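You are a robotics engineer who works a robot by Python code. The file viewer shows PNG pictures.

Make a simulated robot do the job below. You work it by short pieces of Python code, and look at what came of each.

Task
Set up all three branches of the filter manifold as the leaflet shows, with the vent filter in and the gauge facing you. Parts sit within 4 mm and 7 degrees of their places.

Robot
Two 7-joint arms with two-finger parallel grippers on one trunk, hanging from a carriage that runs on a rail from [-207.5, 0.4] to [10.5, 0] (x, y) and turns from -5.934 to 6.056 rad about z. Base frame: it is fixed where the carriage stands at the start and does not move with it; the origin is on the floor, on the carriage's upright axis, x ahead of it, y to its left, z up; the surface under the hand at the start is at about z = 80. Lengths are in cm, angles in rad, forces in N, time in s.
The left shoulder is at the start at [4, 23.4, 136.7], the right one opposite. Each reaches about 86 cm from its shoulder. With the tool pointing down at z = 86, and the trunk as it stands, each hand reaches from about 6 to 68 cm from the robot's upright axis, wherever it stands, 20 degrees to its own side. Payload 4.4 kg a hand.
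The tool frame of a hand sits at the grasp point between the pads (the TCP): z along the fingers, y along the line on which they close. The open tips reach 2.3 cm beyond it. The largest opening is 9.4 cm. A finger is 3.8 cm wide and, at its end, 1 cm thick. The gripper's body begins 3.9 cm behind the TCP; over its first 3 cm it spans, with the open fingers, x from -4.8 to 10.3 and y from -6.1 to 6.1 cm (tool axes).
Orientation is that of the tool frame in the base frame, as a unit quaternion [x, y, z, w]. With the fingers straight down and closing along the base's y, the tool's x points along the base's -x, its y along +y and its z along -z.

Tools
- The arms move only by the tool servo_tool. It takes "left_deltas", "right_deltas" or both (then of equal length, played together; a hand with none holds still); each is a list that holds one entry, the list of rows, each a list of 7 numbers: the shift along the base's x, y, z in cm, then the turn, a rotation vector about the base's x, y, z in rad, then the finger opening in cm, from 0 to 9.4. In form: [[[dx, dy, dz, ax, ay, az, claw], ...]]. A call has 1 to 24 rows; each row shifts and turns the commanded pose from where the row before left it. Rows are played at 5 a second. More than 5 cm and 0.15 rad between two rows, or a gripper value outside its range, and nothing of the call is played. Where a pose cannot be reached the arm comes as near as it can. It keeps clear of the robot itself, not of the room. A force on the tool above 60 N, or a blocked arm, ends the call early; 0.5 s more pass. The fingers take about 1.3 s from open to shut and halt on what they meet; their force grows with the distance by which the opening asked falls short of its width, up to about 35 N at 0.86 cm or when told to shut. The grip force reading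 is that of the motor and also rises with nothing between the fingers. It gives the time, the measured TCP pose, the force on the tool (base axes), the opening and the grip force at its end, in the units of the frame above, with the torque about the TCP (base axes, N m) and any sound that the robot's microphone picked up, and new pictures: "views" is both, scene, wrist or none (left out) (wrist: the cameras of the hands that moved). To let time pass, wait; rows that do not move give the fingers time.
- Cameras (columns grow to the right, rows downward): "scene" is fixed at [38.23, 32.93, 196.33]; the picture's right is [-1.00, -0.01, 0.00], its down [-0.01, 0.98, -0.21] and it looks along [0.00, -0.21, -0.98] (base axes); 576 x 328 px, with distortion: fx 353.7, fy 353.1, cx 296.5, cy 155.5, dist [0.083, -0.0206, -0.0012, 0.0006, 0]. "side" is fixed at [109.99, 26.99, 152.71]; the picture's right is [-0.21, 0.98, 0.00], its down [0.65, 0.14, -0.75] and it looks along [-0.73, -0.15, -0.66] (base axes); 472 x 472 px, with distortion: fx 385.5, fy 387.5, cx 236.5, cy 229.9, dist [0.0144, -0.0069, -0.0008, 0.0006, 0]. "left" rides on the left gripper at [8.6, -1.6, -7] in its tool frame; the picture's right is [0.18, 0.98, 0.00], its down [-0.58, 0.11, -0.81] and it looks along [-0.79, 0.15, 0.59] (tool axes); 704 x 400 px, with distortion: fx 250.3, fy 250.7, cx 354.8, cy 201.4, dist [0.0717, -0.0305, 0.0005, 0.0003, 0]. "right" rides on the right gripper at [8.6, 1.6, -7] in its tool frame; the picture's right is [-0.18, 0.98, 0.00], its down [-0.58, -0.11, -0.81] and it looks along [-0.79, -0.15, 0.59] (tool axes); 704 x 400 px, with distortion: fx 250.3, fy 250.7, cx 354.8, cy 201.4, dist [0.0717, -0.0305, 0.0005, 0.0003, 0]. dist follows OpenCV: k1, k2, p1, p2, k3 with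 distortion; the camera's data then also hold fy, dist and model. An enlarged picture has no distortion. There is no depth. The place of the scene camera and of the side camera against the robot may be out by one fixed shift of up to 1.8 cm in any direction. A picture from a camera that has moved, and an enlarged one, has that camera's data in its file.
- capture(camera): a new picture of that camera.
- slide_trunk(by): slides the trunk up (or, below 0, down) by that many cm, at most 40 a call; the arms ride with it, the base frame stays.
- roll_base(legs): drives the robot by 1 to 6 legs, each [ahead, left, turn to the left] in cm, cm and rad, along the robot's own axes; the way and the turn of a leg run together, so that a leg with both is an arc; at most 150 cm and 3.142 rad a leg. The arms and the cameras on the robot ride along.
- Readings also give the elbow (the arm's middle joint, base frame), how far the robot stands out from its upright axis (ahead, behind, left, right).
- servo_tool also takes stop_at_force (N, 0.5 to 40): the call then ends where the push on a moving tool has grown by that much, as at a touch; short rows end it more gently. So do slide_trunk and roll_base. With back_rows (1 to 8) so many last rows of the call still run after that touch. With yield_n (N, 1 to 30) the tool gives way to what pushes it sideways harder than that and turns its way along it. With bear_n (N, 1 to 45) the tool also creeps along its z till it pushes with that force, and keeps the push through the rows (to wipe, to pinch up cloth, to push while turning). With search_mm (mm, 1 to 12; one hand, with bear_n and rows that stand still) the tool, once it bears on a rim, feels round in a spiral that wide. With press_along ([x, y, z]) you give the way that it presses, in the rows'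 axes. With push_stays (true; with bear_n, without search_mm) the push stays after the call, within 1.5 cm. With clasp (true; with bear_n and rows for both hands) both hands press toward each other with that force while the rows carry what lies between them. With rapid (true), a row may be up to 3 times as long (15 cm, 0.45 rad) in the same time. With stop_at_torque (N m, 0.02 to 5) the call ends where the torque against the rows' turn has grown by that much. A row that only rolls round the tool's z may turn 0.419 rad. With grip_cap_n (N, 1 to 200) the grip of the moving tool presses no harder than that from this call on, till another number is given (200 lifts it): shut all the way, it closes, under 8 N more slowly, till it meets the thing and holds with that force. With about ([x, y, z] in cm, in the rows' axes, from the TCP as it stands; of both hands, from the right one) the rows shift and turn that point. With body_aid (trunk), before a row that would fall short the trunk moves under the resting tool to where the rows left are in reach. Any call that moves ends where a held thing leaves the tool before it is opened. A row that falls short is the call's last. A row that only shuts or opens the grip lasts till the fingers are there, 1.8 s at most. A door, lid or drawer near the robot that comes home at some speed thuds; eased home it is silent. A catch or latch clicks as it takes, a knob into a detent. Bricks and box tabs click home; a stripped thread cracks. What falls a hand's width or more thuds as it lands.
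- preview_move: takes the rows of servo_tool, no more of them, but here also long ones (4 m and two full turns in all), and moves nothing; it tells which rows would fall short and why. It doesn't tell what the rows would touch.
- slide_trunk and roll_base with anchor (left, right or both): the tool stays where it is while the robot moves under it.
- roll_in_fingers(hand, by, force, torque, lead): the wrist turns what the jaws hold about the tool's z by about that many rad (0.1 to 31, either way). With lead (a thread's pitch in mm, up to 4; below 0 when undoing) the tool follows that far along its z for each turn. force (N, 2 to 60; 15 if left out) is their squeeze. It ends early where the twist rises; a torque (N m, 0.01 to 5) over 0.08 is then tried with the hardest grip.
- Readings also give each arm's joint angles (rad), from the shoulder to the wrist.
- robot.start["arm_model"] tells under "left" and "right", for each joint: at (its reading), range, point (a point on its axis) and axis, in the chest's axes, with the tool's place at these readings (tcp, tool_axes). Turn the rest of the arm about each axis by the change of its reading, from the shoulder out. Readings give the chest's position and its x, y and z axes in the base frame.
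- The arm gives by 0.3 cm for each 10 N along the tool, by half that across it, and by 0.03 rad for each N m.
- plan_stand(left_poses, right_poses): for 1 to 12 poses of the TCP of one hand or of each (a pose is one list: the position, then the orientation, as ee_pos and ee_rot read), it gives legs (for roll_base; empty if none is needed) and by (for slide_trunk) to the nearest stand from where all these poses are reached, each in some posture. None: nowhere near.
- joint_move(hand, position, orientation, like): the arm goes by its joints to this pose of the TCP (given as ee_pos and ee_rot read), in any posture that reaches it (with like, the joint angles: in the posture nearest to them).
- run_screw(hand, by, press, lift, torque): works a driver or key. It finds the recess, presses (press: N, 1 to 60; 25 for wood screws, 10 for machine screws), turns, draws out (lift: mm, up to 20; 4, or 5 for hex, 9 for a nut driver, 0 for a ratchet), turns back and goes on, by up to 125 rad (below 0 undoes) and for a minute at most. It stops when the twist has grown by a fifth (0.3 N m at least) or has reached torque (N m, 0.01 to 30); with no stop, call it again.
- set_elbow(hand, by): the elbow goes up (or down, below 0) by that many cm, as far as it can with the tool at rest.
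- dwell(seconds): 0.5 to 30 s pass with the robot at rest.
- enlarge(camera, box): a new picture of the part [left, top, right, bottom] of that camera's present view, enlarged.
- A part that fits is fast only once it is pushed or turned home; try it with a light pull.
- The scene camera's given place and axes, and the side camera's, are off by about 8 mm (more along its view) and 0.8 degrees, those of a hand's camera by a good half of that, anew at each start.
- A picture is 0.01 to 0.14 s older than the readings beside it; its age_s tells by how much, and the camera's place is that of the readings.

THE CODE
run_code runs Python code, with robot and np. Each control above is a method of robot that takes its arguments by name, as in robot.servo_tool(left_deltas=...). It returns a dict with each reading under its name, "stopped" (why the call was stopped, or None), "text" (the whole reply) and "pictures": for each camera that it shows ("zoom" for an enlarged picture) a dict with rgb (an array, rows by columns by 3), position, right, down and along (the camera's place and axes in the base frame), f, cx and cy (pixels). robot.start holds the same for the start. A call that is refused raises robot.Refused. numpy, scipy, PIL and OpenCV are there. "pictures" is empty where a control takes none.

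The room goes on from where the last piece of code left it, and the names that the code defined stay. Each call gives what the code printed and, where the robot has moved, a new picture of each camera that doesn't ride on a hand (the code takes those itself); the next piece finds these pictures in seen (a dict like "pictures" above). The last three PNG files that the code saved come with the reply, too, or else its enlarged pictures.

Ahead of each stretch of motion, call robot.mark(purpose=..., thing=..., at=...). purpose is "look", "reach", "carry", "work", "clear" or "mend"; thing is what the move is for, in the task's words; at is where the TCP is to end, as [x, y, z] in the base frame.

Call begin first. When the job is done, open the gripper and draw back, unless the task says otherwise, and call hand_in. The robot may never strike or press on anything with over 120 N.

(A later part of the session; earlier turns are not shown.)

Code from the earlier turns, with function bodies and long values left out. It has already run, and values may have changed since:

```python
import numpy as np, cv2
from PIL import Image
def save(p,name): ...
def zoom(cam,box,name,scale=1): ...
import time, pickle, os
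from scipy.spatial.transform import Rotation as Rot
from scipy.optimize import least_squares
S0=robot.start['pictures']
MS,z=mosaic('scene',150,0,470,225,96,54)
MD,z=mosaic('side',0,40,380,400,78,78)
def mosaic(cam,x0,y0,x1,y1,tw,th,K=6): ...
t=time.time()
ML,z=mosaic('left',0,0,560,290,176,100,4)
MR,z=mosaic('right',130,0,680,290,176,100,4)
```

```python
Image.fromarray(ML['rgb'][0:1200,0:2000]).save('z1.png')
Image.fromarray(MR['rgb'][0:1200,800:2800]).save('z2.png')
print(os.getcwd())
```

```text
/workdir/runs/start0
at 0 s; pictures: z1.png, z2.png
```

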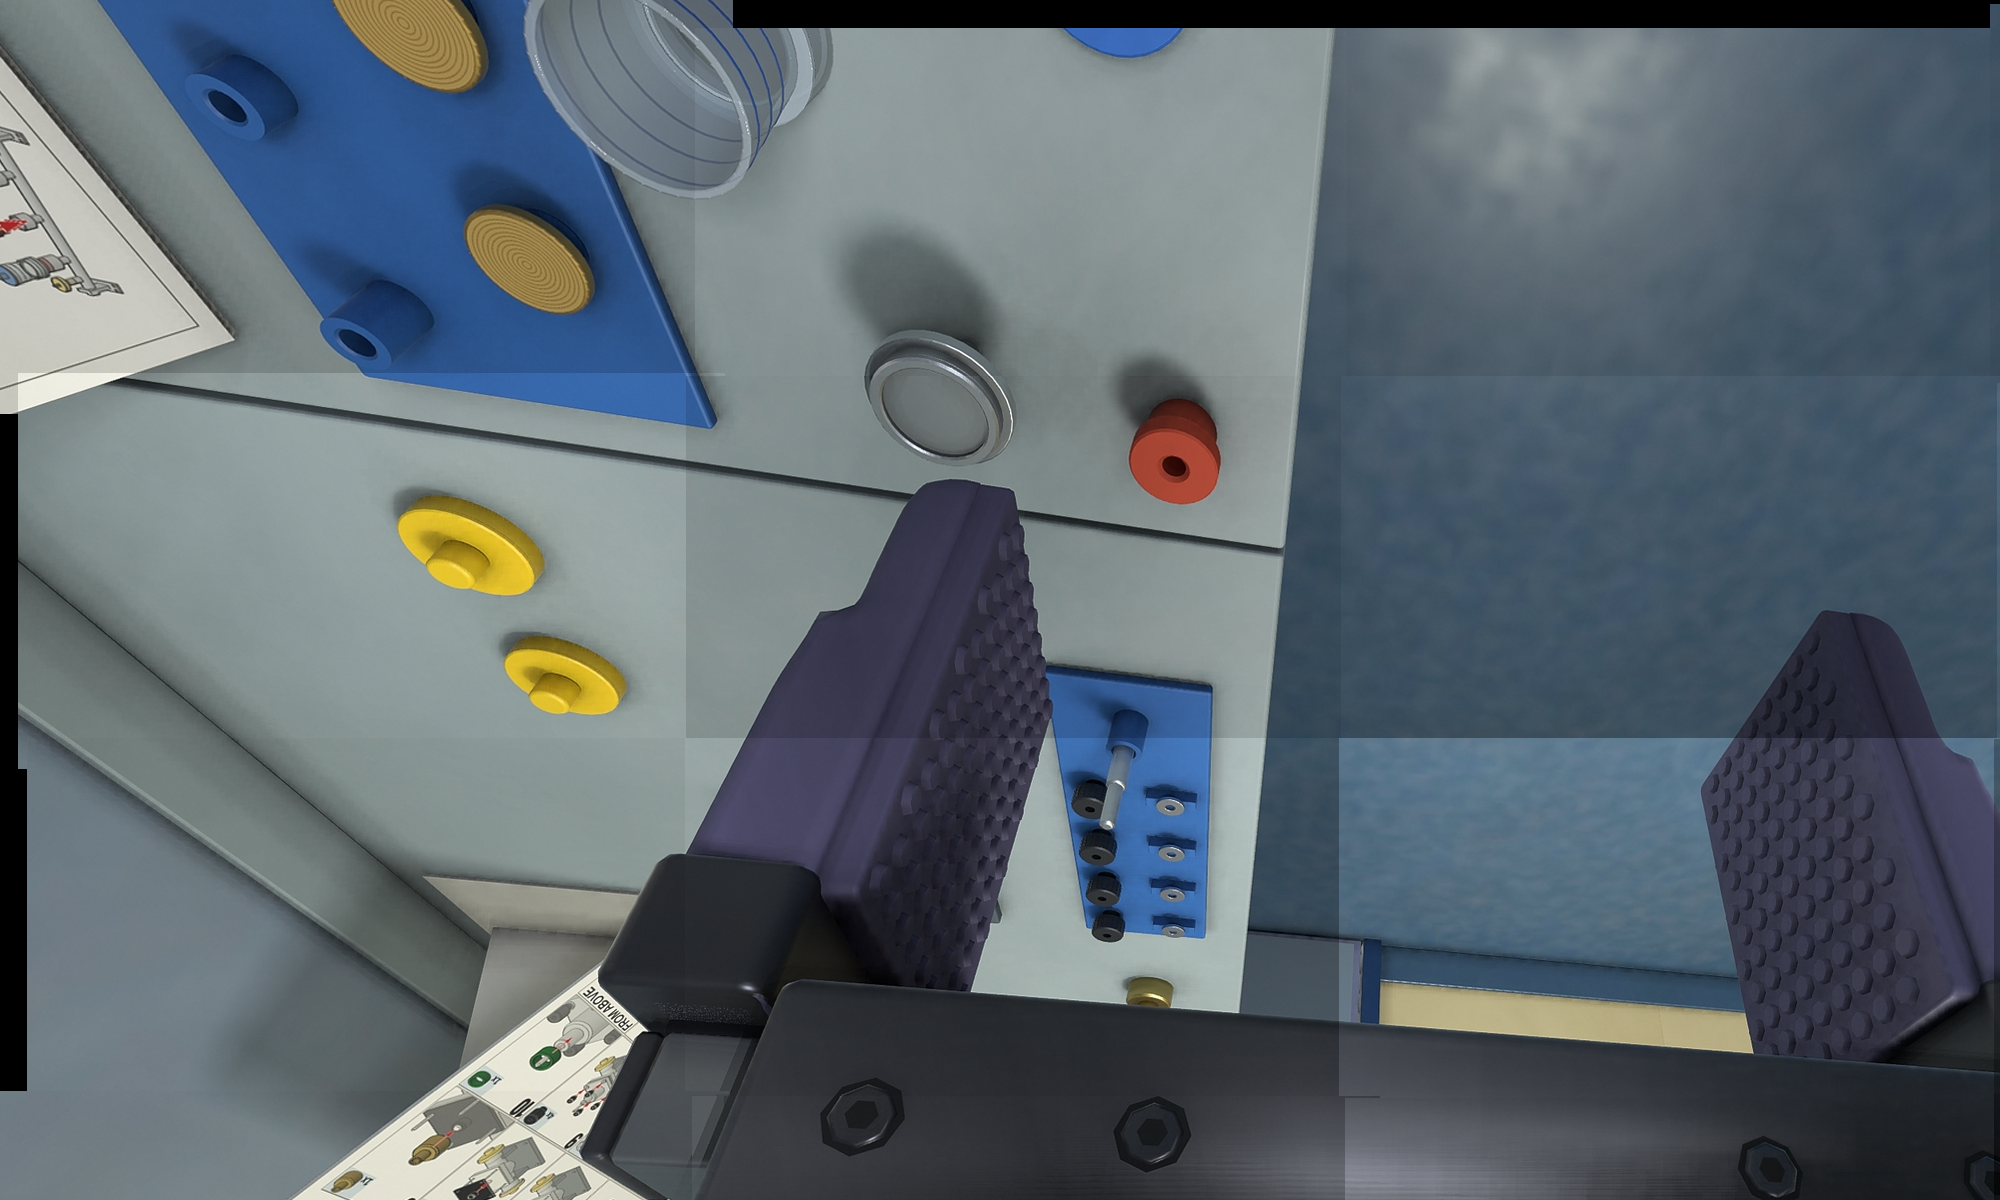

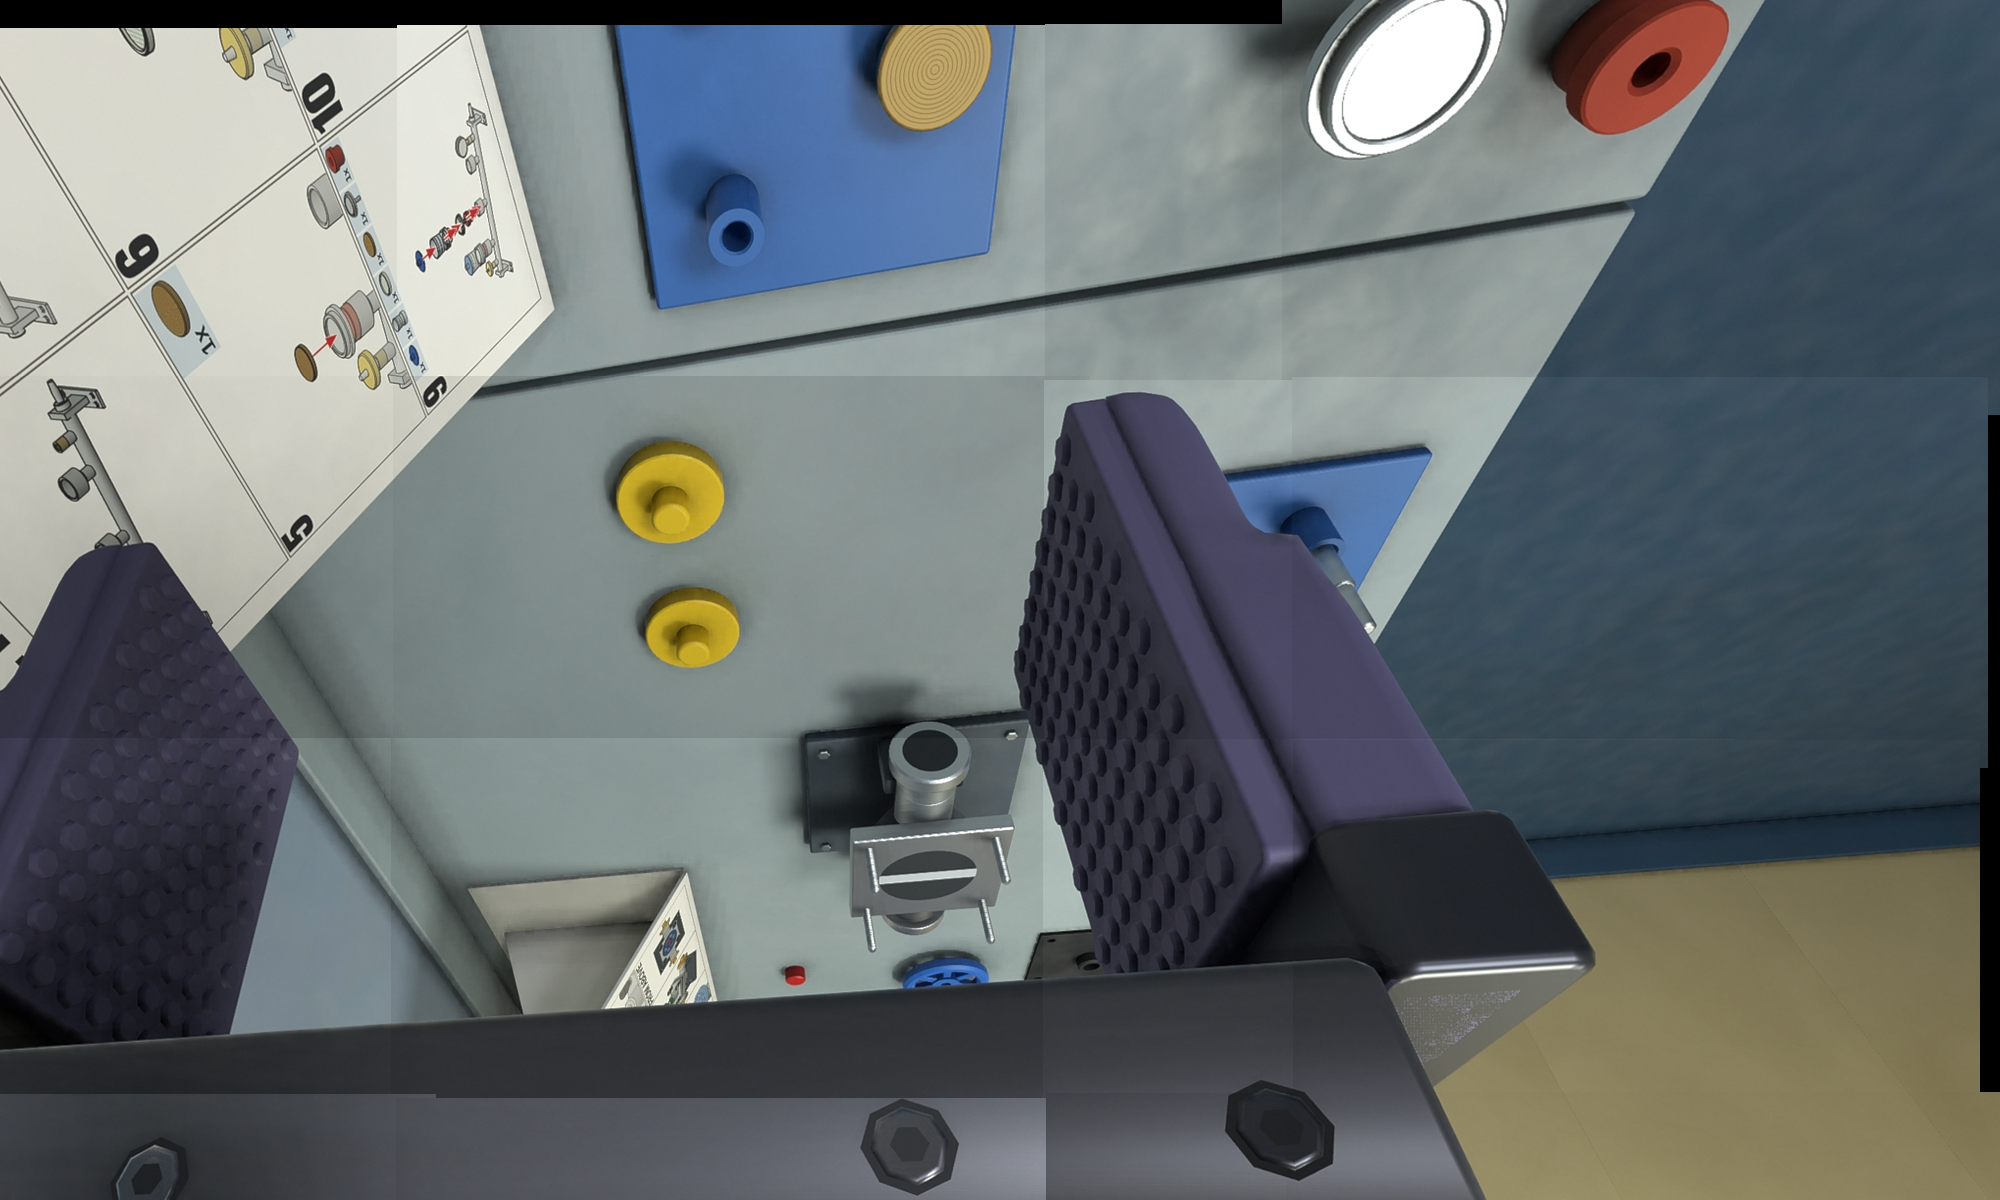

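```python
def Rcam(p):
    R=np.stack([p['right'],p['down'],p['along']],1); U,_,V=np.linalg.svd(R); return U@V
def Tq(pos,q): return np.array(pos,float),Rot.from_quat(q).as_matrix()
VIEWS={}
def addview(name,p,cam,reading=None):
    v=dict(rgb=np.asarray(p['rgb']).astype(np.uint8),f=p['f'],cx=p['cx'],cy=p['cy'],P=np.array(p['position'],float),R=Rcam(p),cam=cam)
    if reading is not None and cam in('left','right'):
        v['tp'],v['tR']=Tq(reading[cam+'_ee_pos'],reading[cam+'_ee_rot'])
    VIEWS[name]=v; return v
addview('S0',MS,'scene'); addview('D0',MD,'side'); addview('L0',ML,'left',robot.start); addview('R0',MR,'right',robot.start)
CAL={c:np.zeros(6) for c in ['scene','side','left','right']}
def campose(v,cal=None):
    d=(cal or CAL)[v['cam']]
    return v['P']+v['R']@d[:3], v['R']@Rot.from_rotvec(d[3:]).as_matrix()
def proj(v,X,cal=None):
    P,R=campose(v,cal); Y=(np.asarray(X,float)-P)@R
    return np.stack([v['f']*Y[...,0]/Y[...,2]+v['cx'],v['f']*Y[...,1]/Y[...,2]+v['cy']],-1)
def ray(v,uv,cal=None):
    P,R=campose(v,cal); uv=np.asarray(uv,float)
    d=np.stack([(uv[...,0]-v['cx'])/v['f'],(uv[...,1]-v['cy'])/v['f'],np.ones(uv.shape[:-1])],-1)@R.T
    return P,d
def onz(v,uv,z,cal=None):
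    P,d=ray(v,uv,cal); return P+d*((z-P[2])/d[...,2])[...,None]
sc=dict(sock1=(277,604),sock2=(424,616),baseM=(558,597),sock4=(708,624),sock5=(849,620),fritA=(342,740),fritB=(484,745),fritC=(774,752),fun1=(483,897),base1=(270,1003),stop1=(222,1183),lid1=(565,1152),fun2=(759,1143),base2=(843,969),vent=(1003,1033),mem1=(1181,1079),mem2=(1231,563),mem3=(1666,862),stop2=(1368,789),lid2=(1518,741),fun3=(1759,996),vport=(1147,622),cup1=(1266,613),cup2=(1493,623),m1=(228,563),m2=(205,799),m3=(915,818),m4=(920,582),lf1=(248,488),lf2=(971,489),yk1=(41,528))
sd=dict(sock1=(179,1375),sock2=(287,1213),baseM=(360,994),sock4=(452,913),sock5=(517,768),fritA=(435,1337),fritB=(518,1165),fritC=(652,873),fun1=(767,1096),base1=(838,1425),stop1=(1102,1570),lid1=(1124,1156),fun2=(1172,865),base2=(964,810),vent=(1073,695),mem1=(1141,637),mem2=(580,526),mem3=(1000,325),stop2=(875,444),lid2=(857,368),fun3=(1157,223),vport=(654,483),cup1=(689,387),cup2=(759,263),m1=(48,1503),m2=(441,1586),m3=(777,796),m4=(483,753),lf2=(389,701))
lh=dict(sock2=(227,105),sock1=(357,343),fritA=(527,263),base1=(936,410),stop1=(1174,466),m2=(712,427),lf1=(234,339),yk1=(451,570),yk2=(549,698))
rh=dict(sock1=(736,236),fritA=(934,70),base1=(1412,68),stop1=(1651,69),m1=(659,307),m2=(988,252),lf1=(553,309),yk1=(671,518),yk2=(694,652))
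OBS=[]
for n,d,off in [('S0',sc,(900,0)),('D0',sd,(400,600)),('L0',lh,(0,0)),('R0',rh,(800,0))]:
    for k,uv in d.items(): OBS.append((n,k,np.array(uv,float)+off))
names=sorted({o[1] for o in OBS})
X0={k:onz(VIEWS[[o for o in OBS if o[1]==k][0][0]],[o for o in OBS if o[1]==k][0][2],82) for k in names}
cams=['scene','side','left','right']
SIG={'scene':[1,1,1.3,.01,.01,.01],'side':[1,1,1.3,.01,.01,.01],'left':[.25,.25,.3,.005,.005,.005],'right':[.25,.25,.3,.005,.005,.005]}
def unpack(x):
    cal={c:x[6*i:6*i+6] for i,c in enumerate(cams)}; X={k:x[24+3*i:27+3*i] for i,k in enumerate(names)}; return cal,X
def res(x):
    cal,X=unpack(x); r=[(proj(VIEWS[n],X[k],cal)-uv)/1.5 for n,k,uv in OBS]
    r+= [cal[c]/np.array(SIG[c]) for c in cams]
    for grp in [('m1','m2','m3','m4'),('mem1','mem2','mem3'),('fun1','fun2','fun3'),('stop1','stop2'),('cup1','cup2'),('fritA','fritB','fritC'),('base1','base2'),('lid1','lid2')]:
        z=np.array([X[k][2] for k in grp]); r.append((z-z.mean())/0.03)
    return np.concatenate(r)
s=least_squares(res,np.concatenate([np.zeros(24)]+[X0[k] for k in names]),loss='soft_l1')
cal,X=unpack(s.x); CAL.update(cal)
np.set_printoptions(precision=3,suppress=True,linewidth=160)
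for c in cams: print(c,cal[c])
for k in names: print(k,X[k],[np.round(proj(VIEWS[n],X[kk])-uv,1).tolist() for n,kk,uv in OBS if kk==k])
print('cup3',onz(VIEWS['D0'],np.array((819,160))+(400,600),X['cup1'][2]),'gport',onz(VIEWS['D0'],np.array((849,143))+(400,600),X['vport'][2]))
print('stop3',onz(VIEWS['S0'],np.array((1519,1211))+(900,0),X['stop1'][2]))
```

```text
scene [-0.775  0.257  0.18   0.007  0.011 -0.017]
side [ 0.488  0.561 -0.174 -0.008  0.009 -0.001]
left [-0.041 -0.128 -1.081  0.001 -0.004  0.004]
right [ 0.067  0.098  0.215 -0.003 -0.001 -0.003]
base1 [69.913 13.676 85.549] [[1.2, 0.6], [-0.3, 0.4], [-0.2, 0.0], [0.1, 0.2]]
base2 [39.842 11.204 85.543] [[-0.3, 1.5], [-0.9, -0.7]]
baseM [55.869 -9.028 86.468] [[0.0, 0.3], [-0.2, -0.1]]
cup1 [17.965 -7.469 90.586] [[-0.5, 0.9], [-0.6, -1.5]]
cup2 [ 5.92  -7.335 90.597] [[0.4, -1.3], [1.0, 2.1]]
fritA [67.899 -1.65  83.1  ] [[-0.2, 0.1], [-0.4, 0.2], [-0.1, 0.5], [0.1, -0.8]]
fritB [60.036 -1.53  83.098] [[-0.1, 0.5], [-0.3, -0.3]]
fritC [43.953 -1.543 83.101] [[0.1, 0.0], [-0.0, 0.2]]
fun1 [58.712  8.182 87.923] [[-0.4, -0.3], [0.2, -0.3]]
fun2 [43.859 20.711 87.929] [[0.4, -0.7], [0.5, 0.6]]
fun3 [-7.962 11.913 87.925] [[-0.1, -0.6], [0.6, 0.1]]
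lf1 [ 74.963 -17.435  80.982] [[0.2, -0.8], [0.1, -0.7], [0.7, 0.6]]
lf2 [ 33.084 -18.528  80.81 ] [[-0.1, -0.5], [0.3, 0.1]]
lid1 [54.483 20.774 82.567] [[-0.3, -1.2], [0.8, -0.1]]
lid2 [ 2.297 -3.336 82.572] [[0.3, 0.5], [-0.6, 0.4]]
m1 [ 75.657 -12.76   81.126] [[0.6, -1.2], [0.9, 0.3], [-0.2, 0.7]]
m2 [75.803  1.436 81.131] [[-0.6, 1.2], [-0.6, -0.1], [0.3, -0.4], [-0.4, -0.5]]
m3 [36.036  1.575 81.124] [[-0.2, 1.0], [-0.7, -0.5]]
m4 [ 36.002 -12.575  81.123] [[-0.6, -0.5], [0.4, -0.5]]
mem1 [21.222 15.996 81.216] [[0.2, 0.4], [-0.4, 0.2]]
mem2 [ 18.066 -14.178  81.211] [[-0.5, -0.7], [0.7, -0.4]]
mem3 [-6.159  3.108 81.216] [[0.2, 0.3], [-0.4, 0.2]]
sock1 [71.813 -9.124 84.222] [[-0.5, -0.4], [-0.1, 0.2], [-0.3, -1.2], [1.0, 0.4]]
sock2 [63.864 -9.088 83.022] [[-0.1, -0.6], [0.3, 0.0], [0.1, -0.0]]
sock4 [47.908 -9.015 83.022] [[-0.1, -0.6], [0.4, 0.1]]
sock5 [39.973 -8.957 84.285] [[-0.0, -0.2], [0.2, 0.1]]
stop1 [72.224 22.991 83.755] [[-0.1, 0.1], [0.2, -0.1], [-0.1, 0.3], [-0.2, -0.2]]
stop2 [11.129  0.001 83.755] [[-0.0, 0.3], [-0.2, -0.1]]
vent [31.291 14.37  85.449] [[0.0, 0.2], [-0.1, -0.0]]
vport [23.989 -7.46  88.887] [[0.1, 0.7], [-0.6, -0.2]]
yk1 [ 85.777 -13.76   82.873] [[1.2, 1.1], [0.2, 0.8], [-1.1, 0.4]]
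yk2 [ 95.569 -13.728  82.908] [[0.1, 0.7], [-0.2, -0.7]]
cup3 [-6.219 -7.405 90.586] gport [-11.866  -7.199  88.887]
stop3 [ 3.786 23.    83.755]
at 0 s; pictures: none, as the robot has not moved
```

```python
def crop(v,X,half=110,scale=4,circles=(),pts=()):
    c=proj(v,X); x0,y0=int(c[0]-half),int(c[1]-half)
    M=np.array([[scale,0,-x0*scale+(scale-1)/2],[0,scale,-y0*scale+(scale-1)/2]],float)
    im=cv2.warpAffine(v['rgb'],M,(int(2*half*scale),int(2*half*scale)),flags=cv2.INTER_CUBIC)
    for (C,r) in circles:
        a=np.linspace(0,2*np.pi,72,endpoint=False); P=np.array(C)+r*np.stack([np.cos(a),np.sin(a),0*a],1)
        uv=proj(v,P)@M[:,:2].T+M[:,2]
        for u in uv: cv2.circle(im,(int(round(u[0]*16)),int(round(u[1]*16))),16,(0,255,0),-1,cv2.LINE_AA,4)
    for P in pts:
        u=proj(v,P)@M[:,:2].T+M[:,2]; cv2.drawMarker(im,(int(round(u[0])),int(round(u[1]))),(255,0,255),cv2.MARKER_CROSS,12,1)
    return im
def tile(ims,n):
    h=max(i.shape[0] for i in ims); w=max(i.shape[1] for i in ims)
    out=np.zeros((h*((len(ims)+n-1)//n),w*n,3),np.uint8)
    for k,i in enumerate(ims): out[(k//n)*h:(k//n)*h+i.shape[0],(k%n)*w:(k%n)*w+i.shape[1]]=i
    return out
def show(im,name='z1.png'): Image.fromarray(im).save(name)
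D=VIEWS['D0']; S=VIEWS['S0']
show(tile([crop(D,X['base2']-(0,0,1.5),100,3),crop(D,X['baseM']-(0,0,1.5),100,3),crop(D,X['base1']-(0,0,1.5),100,3),crop(D,X['vent']-(0,0,2),100,3),crop(D,X['fritA'],100,3),crop(D,X['stop1']-(0,0,1),100,3)],3))
show(tile([crop(D,(37.8,-6.2,84),100,3),crop(S,(37.8,-6.2,85),100,3),crop(D,X['cup1']-(0,0,2),100,3),crop(D,X['mem1'],100,3),crop(D,X['fun1']-(0,0,3.5),150,2),crop(D,X['lid1'],100,3)],3),'z2.png')
```

```text
at 0 s; pictures: z1.png, z2.png
```

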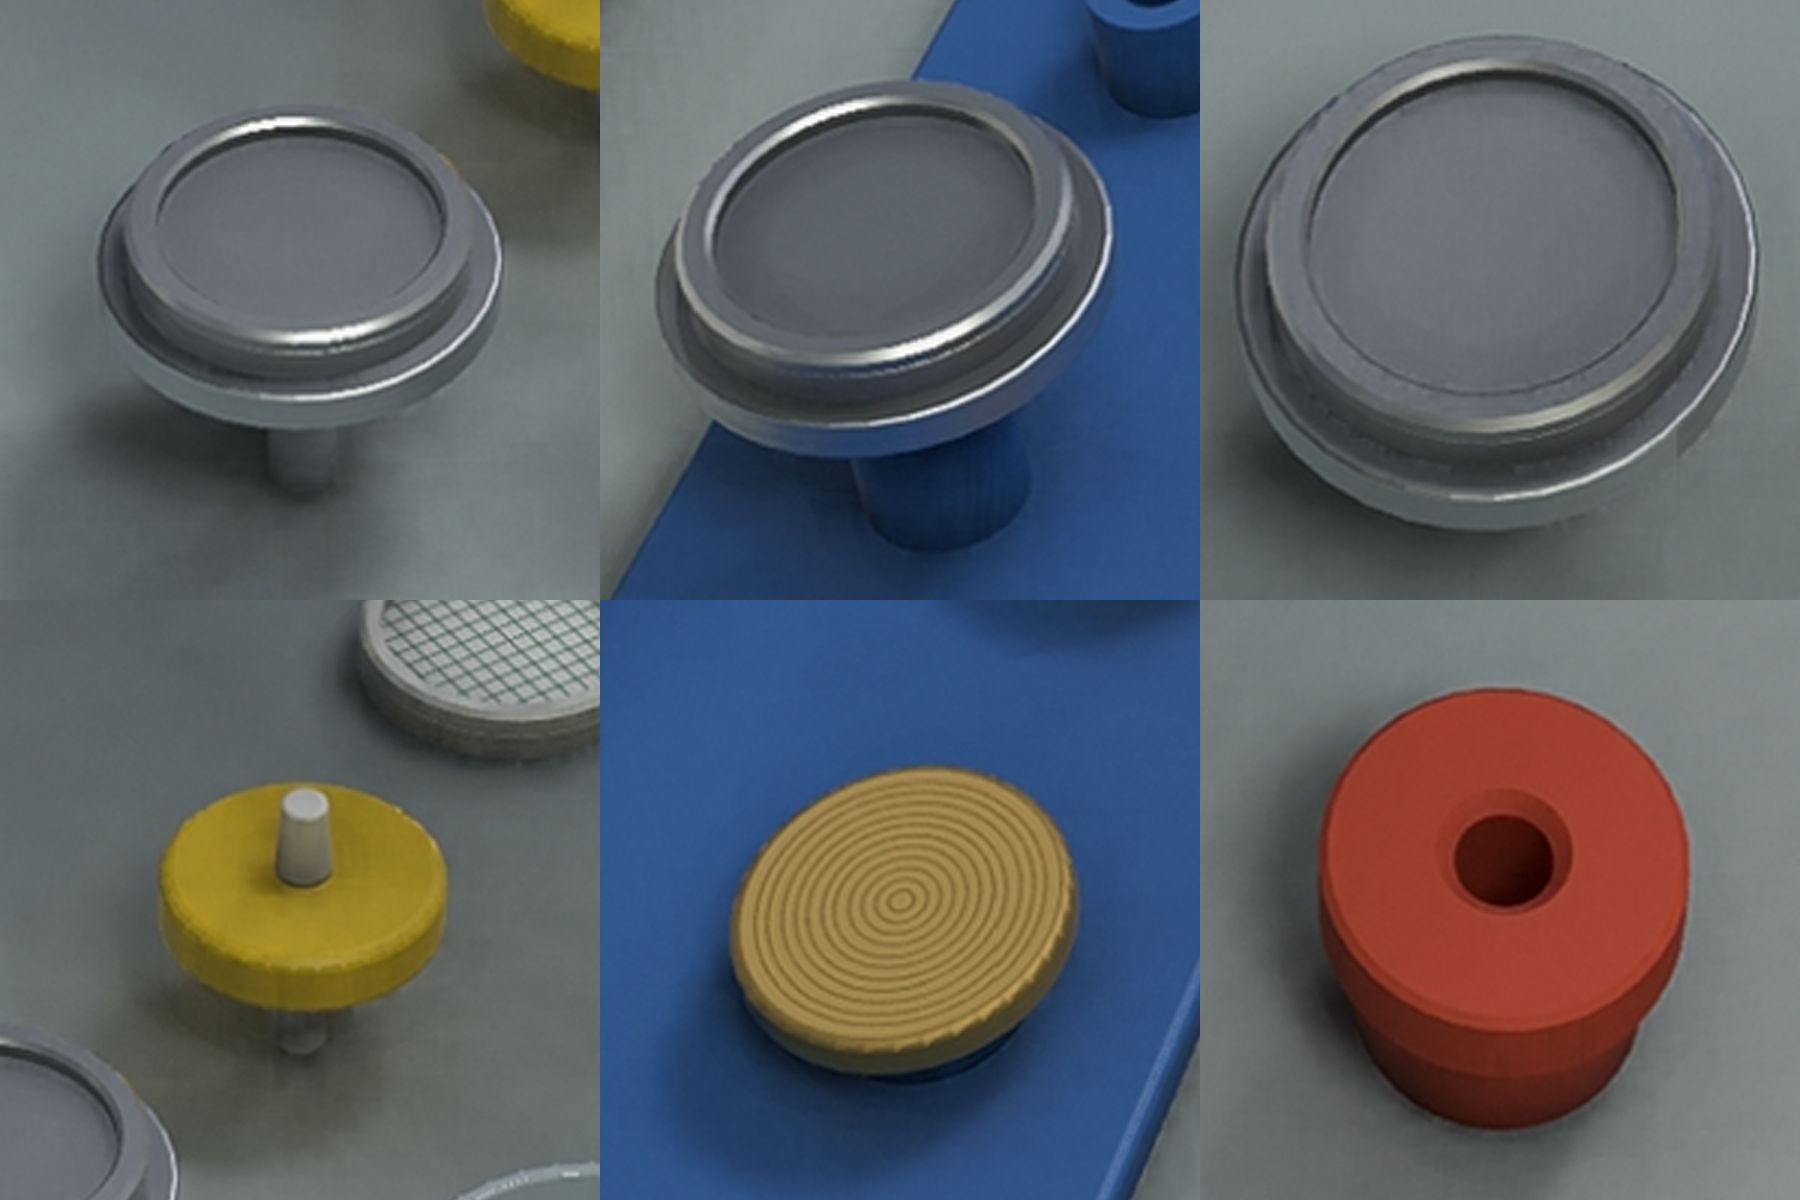

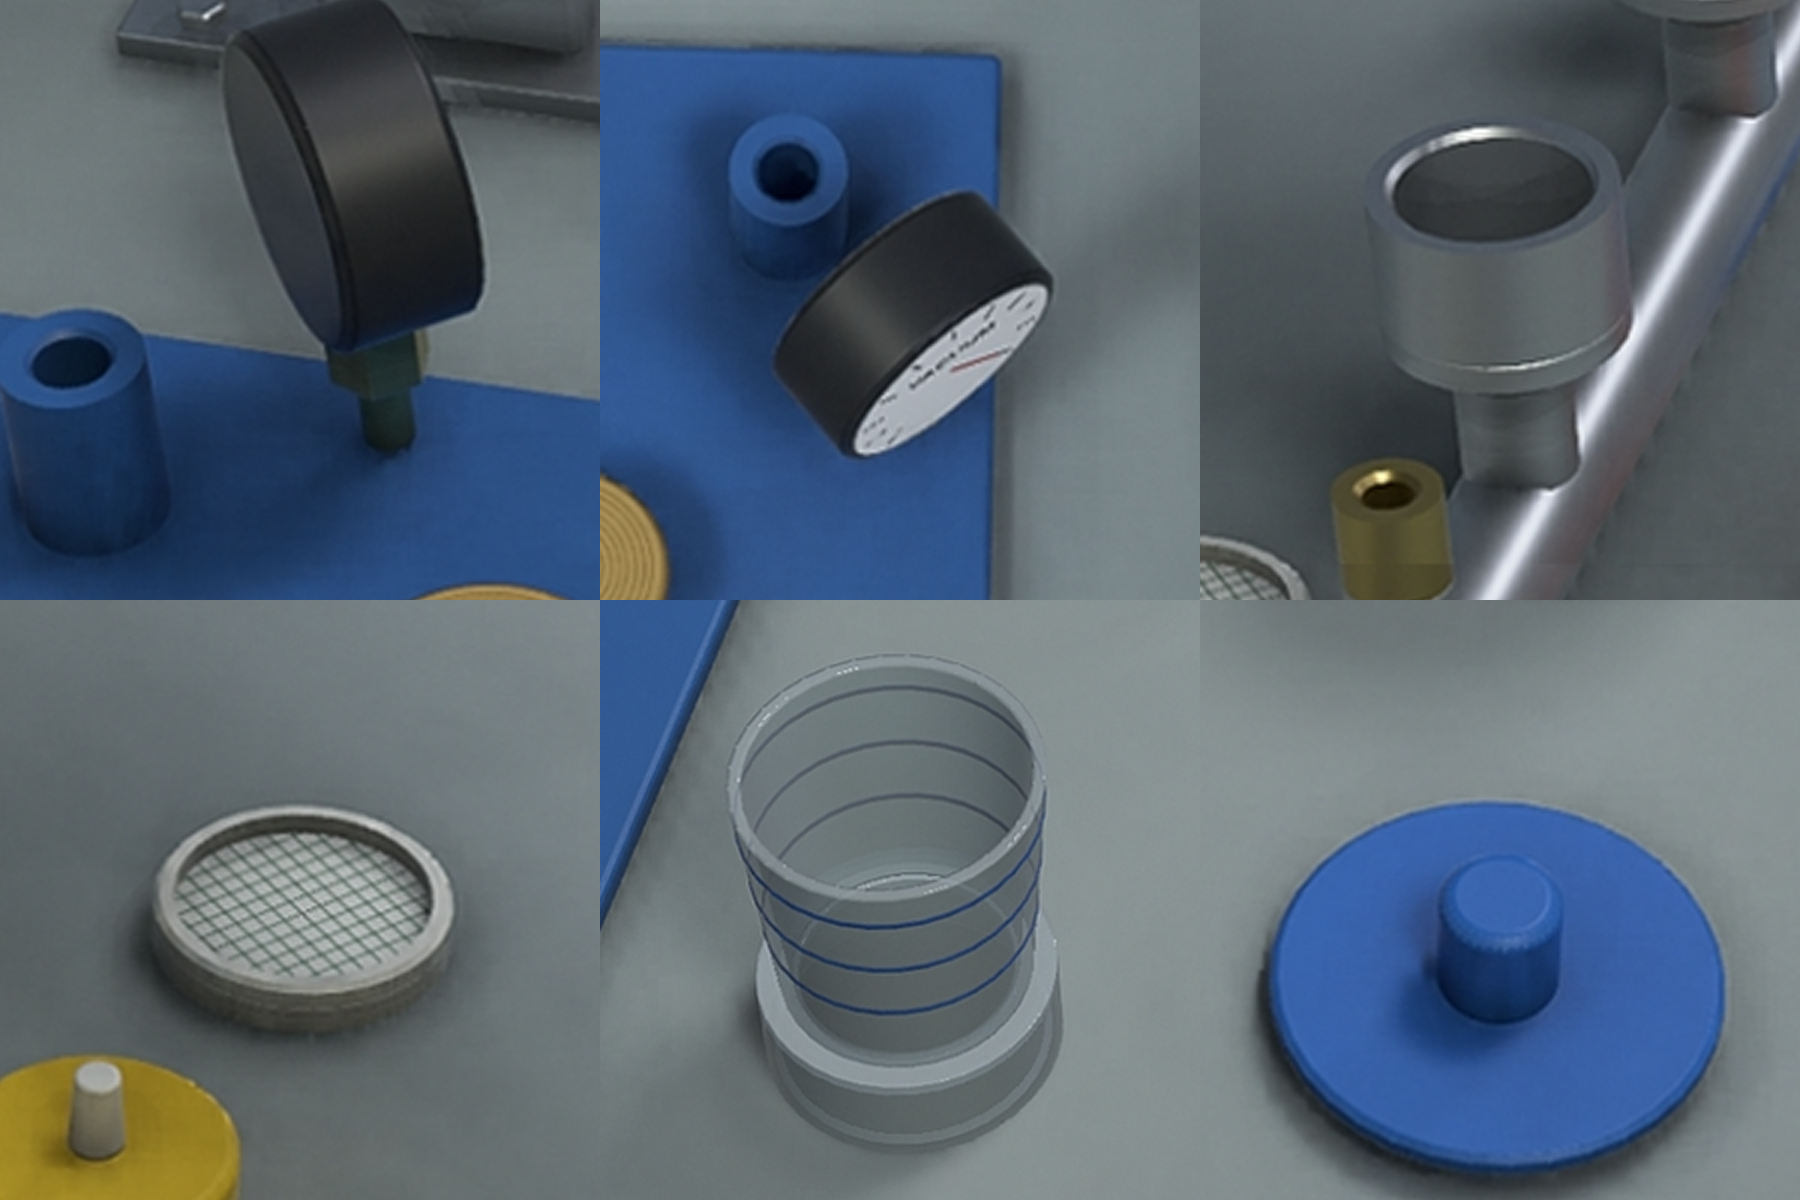

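```python
from scipy.ndimage import map_coordinates, gaussian_filter, maximum_filter
def grads(v,s=0.8):
    if 'gx' not in v:
        g=cv2.GaussianBlur(v['rgb'].astype(np.float32),(0,0),s)
        v['gx']=cv2.Sobel(g,cv2.CV_32F,1,0,ksize=3)/8; v['gy']=cv2.Sobel(g,cv2.CV_32F,0,1,ksize=3)/8
    return v['gx'],v['gy']
def samp(img,uv):
    sh=uv.shape[:-1]; u=uv.reshape(-1,2).astype(np.float32); n=len(u); pad=(-n)%1000
    u=np.concatenate([u,np.zeros((pad,2),np.float32)]).reshape(-1,1000,2)
    o=cv2.remap(img,u[...,0].copy(),u[...,1].copy(),cv2.INTER_LINEAR)
    return o.reshape(-1,3)[:n].reshape(sh+(3,))
def circ(C,r,a): return np.asarray(C,float)+r*np.stack([np.cos(a),np.sin(a),0*a],-1)
def ringscore(v,C,r,a,cap=12):
    uv=proj(v,circ(C,r,a)); t=proj(v,circ(C,r,a+1e-3))-uv; t/=np.linalg.norm(t,axis=-1,keepdims=True); n=np.stack([t[...,1],-t[...,0]],-1)
    gx,gy=grads(v); g=samp(gx,uv)*n[...,:1]+samp(gy,uv)*n[...,1:]
    return np.sqrt(np.minimum(np.linalg.norm(g,axis=-1),cap*3))
def hough(v,xy,rs,zs,half=1.75,far=False,top=8):
    P,_=campose(v); a0=np.arctan2(P[1]-xy[1],P[0]-xy[0])+(np.pi if far else 0); a=a0+np.linspace(-half,half,90)
    C=np.zeros((len(zs),len(rs),1,3)); C[...,0]=xy[0]; C[...,1]=xy[1]; C[...,2]=zs[:,None,None]
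    H=ringscore(v,C,rs[None,:,None,None],a).mean(-1)
    m=(H==maximum_filter(H,5)); idx=np.argwhere(m); idx=idx[np.argsort(-H[m])][:top]
    return [(round(rs[j],2),round(zs[i],2),round(float(H[i,j]),2)) for i,j in idx]
for k,z0,z1 in [('base1',80,86),('baseM',80.5,87),('stop1',80,84.2),('vent',80,86),('fritA',81,83.5),('mem1',80,82),('fun1',80,88.5),('lid1',80,83),('cup1',86,91),('vport',85,89.5)]:
    print(k,'near',[tuple(map(float,h)) for h in hough(D,X[k][:2],np.arange(0.2,3.2,0.02),np.arange(z0,z1,0.02),top=10)])
    print(k,'far',[tuple(map(float,h)) for h in hough(D,X[k][:2],np.arange(0.2,3.2,0.02),np.arange(z0,z1,0.02),far=True,top=6)])
```

```text
base1 near [(2.74, 84.78, 4.8), (2.82, 84.94, 4.25), (2.76, 84.62, 4.23), (2.74, 84.56, 4.23), (0.2, 80.22, 4.15), (2.52, 85.6, 4.05), (0.2, 80.38, 4.02), (0.2, 81.68, 3.93), (2.64, 84.36, 3.84), (0.48, 80.68, 3.62)]
base1 far [(1.98, 85.64, 4.83), (2.14, 85.36, 4.37), (1.98, 85.84, 4.21), (2.06, 85.3, 4.17), (0.2, 81.14, 3.74), (2.74, 85.16, 3.63)]
baseM near [(0.2, 84.1, 4.99), (0.22, 82.94, 4.85), (0.36, 84.28, 4.84), (0.2, 84.34, 4.79), (2.4, 86.48, 4.76), (2.78, 85.7, 4.73), (2.72, 85.8, 4.56), (2.58, 86.66, 4.43), (2.46, 86.7, 4.42), (2.22, 85.06, 4.02)]
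baseM far [(0.2, 83.86, 4.97), (0.24, 84.04, 4.96), (0.2, 82.76, 4.76), (0.42, 83.82, 4.67), (1.94, 86.64, 4.48), (2.1, 86.5, 4.44)]
stop1 near [(0.52, 83.62, 5.37), (1.98, 83.74, 4.62), (1.6, 80.86, 4.18), (0.2, 82.98, 4.12), (0.72, 84.02, 4.01), (0.3, 83.16, 3.89), (2.0, 82.8, 3.81), (1.98, 84.04, 3.08), (0.2, 80.32, 2.57), (1.92, 82.02, 2.53)]
stop1 far [(1.98, 83.78, 5.51), (0.52, 83.7, 5.21), (0.72, 83.88, 3.15), (0.2, 82.38, 3.1), (2.38, 83.04, 2.82), (2.58, 82.7, 2.56)]
vent near [(0.34, 85.4, 5.94), (0.4, 84.06, 4.39), (2.16, 84.0, 4.25), (2.16, 83.18, 3.91), (0.2, 85.84, 3.88), (0.2, 82.22, 3.37), (0.28, 82.26, 3.29), (0.2, 81.38, 3.28), (0.48, 82.46, 3.12), (0.44, 84.62, 2.84)]
vent far [(0.34, 85.44, 5.96), (2.16, 84.02, 4.93), (0.4, 84.82, 3.95), (0.2, 81.98, 3.46), (0.2, 83.58, 3.37), (0.2, 81.12, 3.15)]
fritA near [(1.92, 82.98, 5.22), (1.98, 82.56, 4.23), (1.46, 82.28, 3.83), (1.22, 81.94, 3.6), (1.18, 81.88, 3.6), (1.6, 82.0, 3.48), (0.56, 81.0, 3.37), (0.66, 81.14, 3.36), (0.7, 81.2, 3.35), (1.44, 81.76, 3.32)]
fritA far [(1.92, 83.04, 5.54), (1.96, 82.98, 5.52), (2.0, 82.34, 2.99), (1.96, 82.28, 2.92), (1.96, 82.2, 2.88), (0.96, 83.12, 2.85)]
mem1 near [(2.42, 81.22, 5.69), (2.2, 81.02, 4.75), (2.0, 80.86, 4.57), (1.66, 80.56, 4.15), (1.54, 80.48, 4.08), (1.3, 80.28, 4.07), (0.2, 81.6, 4.01), (0.2, 81.78, 3.98), (1.08, 80.08, 3.97), (0.22, 80.2, 3.93)]
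mem1 far [(2.42, 81.34, 5.9), (2.12, 81.44, 5.86), (2.08, 81.64, 5.26), (1.9, 81.62, 5.21), (2.44, 81.06, 5.2), (2.08, 81.04, 5.14)]
fun1 near [(2.82, 82.52, 4.76), (2.4, 82.58, 4.56), (2.88, 88.02, 4.42), (2.6, 84.4, 4.31), (2.72, 85.78, 4.13), (2.64, 88.0, 4.1), (2.8, 87.1, 4.04), (2.66, 85.68, 4.02), (2.82, 87.3, 3.98), (2.6, 84.56, 3.97)]
fun1 far [(2.64, 88.0, 4.55), (2.82, 87.28, 3.82), (2.8, 87.12, 3.63), (2.74, 85.82, 3.61), (2.7, 85.88, 3.6), (2.68, 85.72, 3.57)]
lid1 near [(2.92, 81.02, 4.94), (0.78, 81.1, 4.19), (0.7, 82.48, 3.79), (2.92, 80.48, 3.57), (0.22, 81.86, 3.54), (3.1, 80.76, 3.39), (0.62, 82.72, 3.05), (0.2, 80.3, 3.01), (0.8, 81.54, 2.43), (0.26, 80.0, 2.33)]
lid1 far [(2.92, 81.06, 5.09), (0.64, 82.62, 2.77), (0.74, 80.8, 2.76), (0.2, 81.46, 2.74), (0.3, 81.34, 2.57), (1.24, 80.2, 2.37)]
cup1 near [(1.64, 90.82, 4.86), (1.74, 90.9, 4.62), (0.24, 87.36, 4.47), (0.2, 87.5, 4.28), (2.1, 88.22, 4.13), (0.42, 87.5, 3.97), (0.2, 89.88, 3.59), (2.42, 88.46, 3.49), (0.2, 86.94, 3.48), (2.6, 88.6, 3.44)]
cup1 far [(1.64, 90.78, 5.16), (0.2, 87.3, 4.35), (0.2, 87.16, 4.22), (1.74, 90.92, 4.12), (1.6, 90.98, 4.0), (2.12, 90.42, 3.43)]
vport near [(0.2, 89.2, 5.41), (0.4, 88.84, 5.06), (0.2, 86.78, 4.5), (0.52, 88.94, 4.46), (0.92, 85.54, 4.42), (0.86, 87.26, 4.33), (0.2, 86.64, 4.31), (0.82, 85.38, 4.19), (2.02, 88.14, 4.04), (0.2, 85.0, 4.03)]
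vport far [(0.4, 88.84, 5.17), (0.2, 89.2, 5.03), (0.2, 86.58, 4.83), (0.52, 88.98, 4.47), (0.4, 89.06, 4.12), (0.94, 86.06, 3.76)]
at 0 s; pictures: none, as the robot has not moved
```

```python
MD2,z=mosaic('side',0,0,472,200,118,118,4)
addview('D0b',MD2,'side')
im=MD2['rgb'][0:850]
show(im)
show(cv2.resize(MS['rgb'][0:450,1020:1540],None,fx=3,fy=3,interpolation=cv2.INTER_CUBIC),'z2.png')
```

```text
at 0 s; pictures: z1.png, z2.png
```

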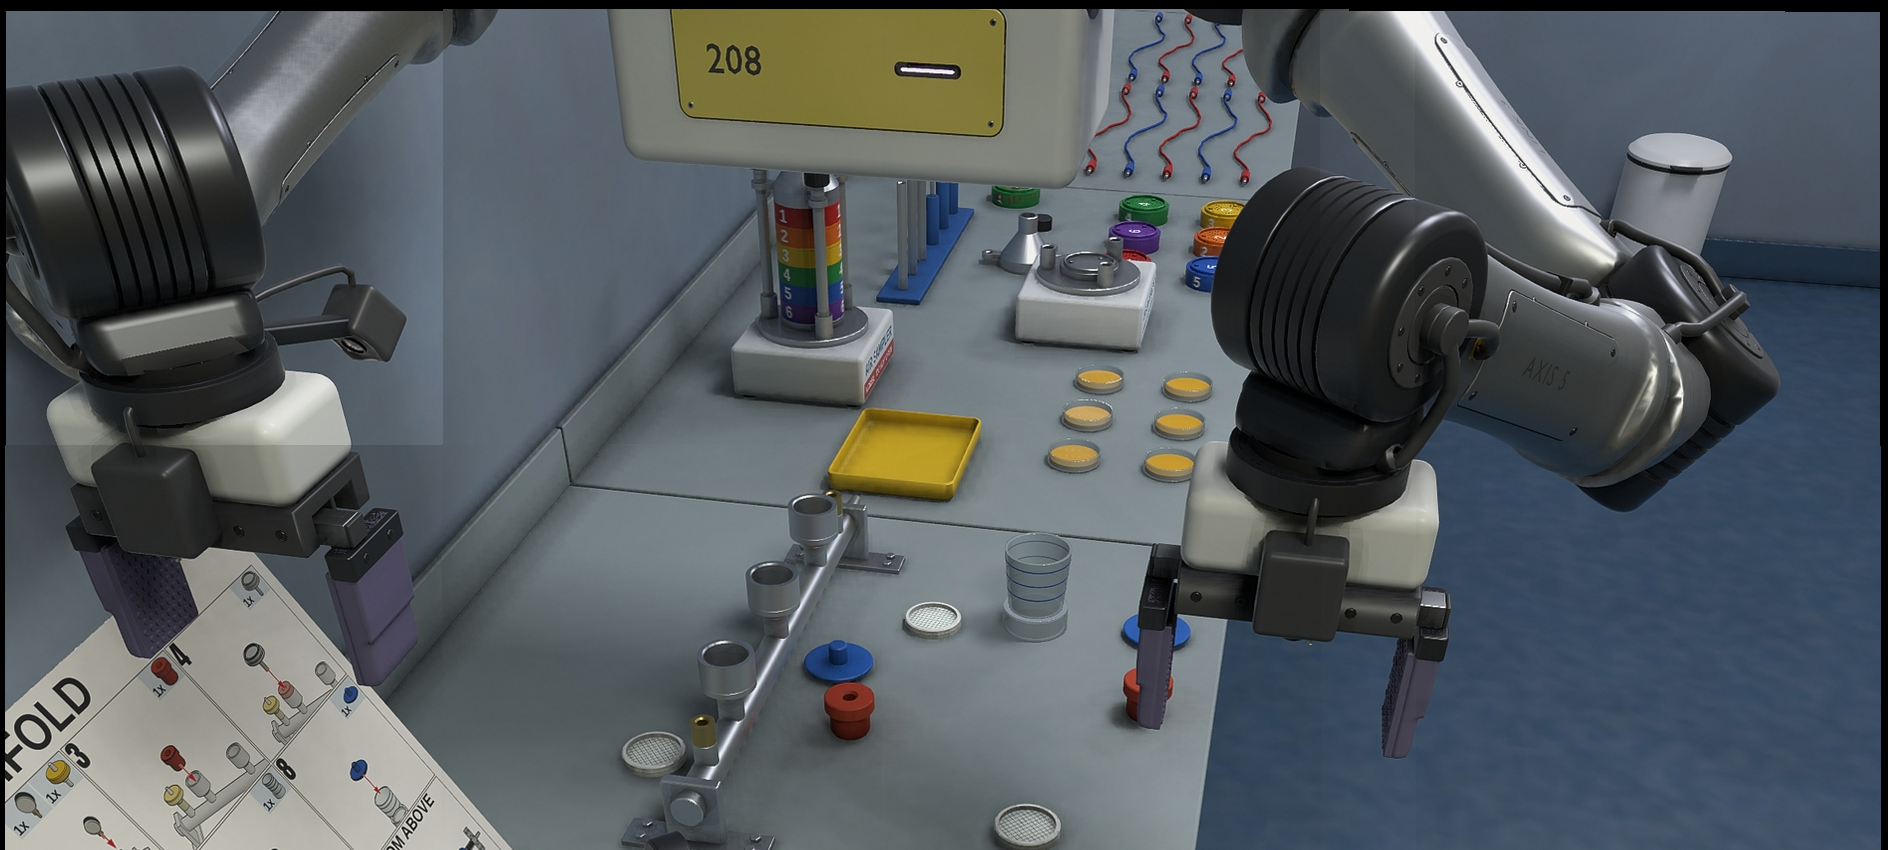

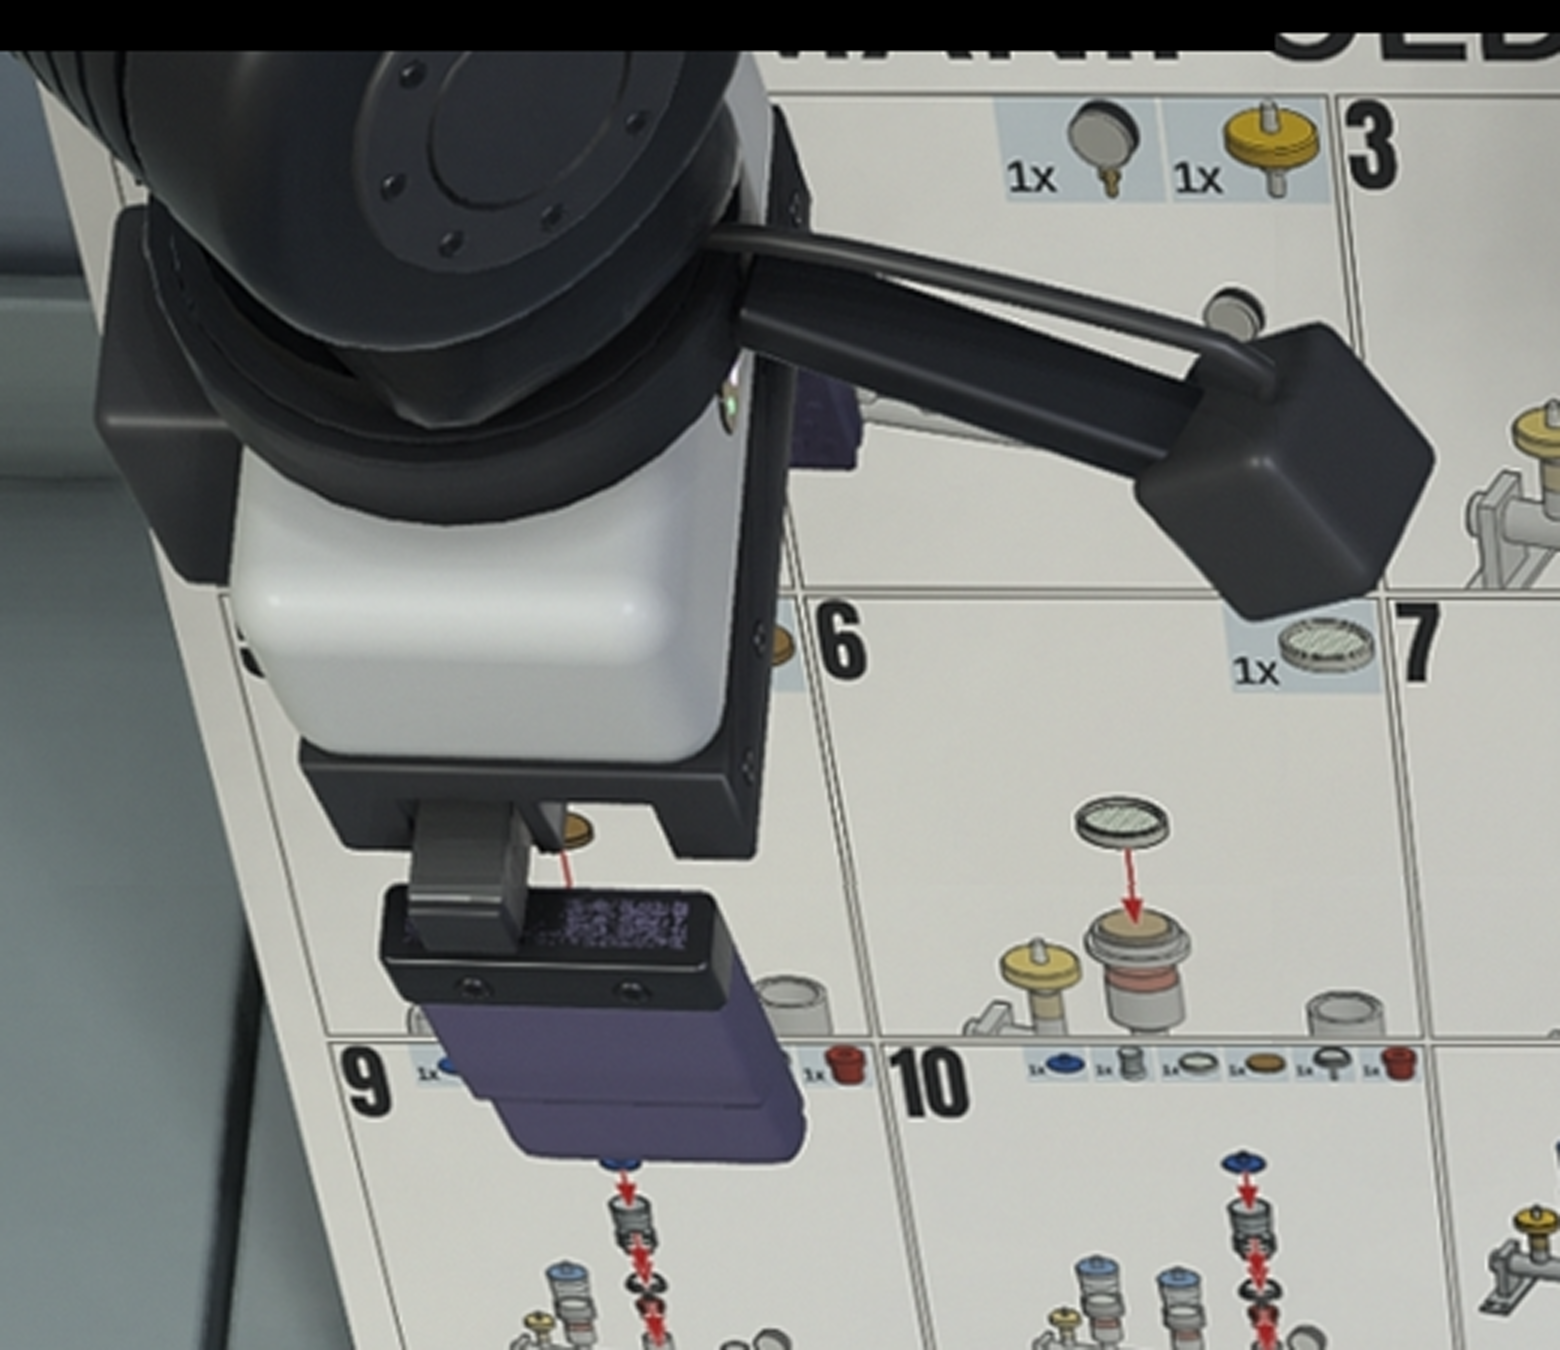

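```python
def gboxes(w,hand):
    s=-1 if hand=='left' else 1
    B=[((-2.45,-4.85,-5.7),(2.45,4.85,-3.9)),((-2.7,-4.9,-9.5),(2.7,4.9,-5.7)),((-4.8,-1.75,-8.7),(-2.7,1.75,-4.4)),
       ((7.3,s*1.6-1.6,-9.3),(11.2,s*1.6+1.6,-5.7)),((2.5,-1+s*.8,-10.8),(8,1+s*.8,-8)),((-3.6,-3.6,-12),(3.6,3.6,-9.5))]
    for g in(-1,1):
        a,b=sorted((g*w/2,g*(w/2+1.0))); B.append(((-1.9,a,0.5),(1.9,b,2.3)))
        a,b=sorted((g*w/2,g*(w/2+1.4))); B.append(((-1.9,a,-3.9),(1.9,b,0.5)))
    return B
def drawboxes(v,im,M,tp,tR,B,col=(0,255,0)):
    for lo,hi in B:
        c=np.array([[x,y,z] for x in(lo[0],hi[0]) for y in(lo[1],hi[1]) for z in(lo[2],hi[2])])
        uv=proj(v,tp+c@tR.T)@M[:,:2].T+M[:,2]
        for i in range(8):
            for b in(1,2,4):
                if not i&b and np.abs(uv[[i,i|b]]).max()<1e4: cv2.line(im,tuple(int(t) for t in uv[i]),tuple(int(t) for t in uv[i|b]),col,1,cv2.LINE_AA)
v=VIEWS['D0b']; im=v['rgb'][:850].copy(); I2=np.array([[1.,0,0],[0,1,0]])
for h,n in(('left','L0'),('right','R0')): drawboxes(v,im,I2,VIEWS[n]['tp'],VIEWS[n]['tR'],gboxes(9.4,h))
show(np.concatenate([cv2.resize(im[200:800,0:500],None,fx=2,fy=2),cv2.resize(im[200:800,1050:1550],None,fx=2,fy=2)],1))
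im=cv2.resize(MS['rgb'][0:450,1020:1540],None,fx=2,fy=2,interpolation=cv2.INTER_CUBIC)
drawboxes(S,im,np.array([[2.,0,-2040],[0,2,0]]),VIEWS['R0']['tp'],VIEWS['R0']['tR'],gboxes(9.4,'right')); show(im,'z2.png')
im=ML['rgb'].copy(); drawboxes(VIEWS['L0'],im,I2,VIEWS['L0']['tp'],VIEWS['L0']['tR'],gboxes(9.4,'left')[6:])
im2=MR['rgb'].copy(); drawboxes(VIEWS['R0'],im2,I2,VIEWS['R0']['tp'],VIEWS['R0']['tR'],gboxes(9.4,'right')[6:])
show(np.concatenate([im[350:1200,500:2400],im2[350:1200,500:2400]],0),'z3.png')
```

```text
at 0 s; pictures: z1.png, z2.png, z3.png
```

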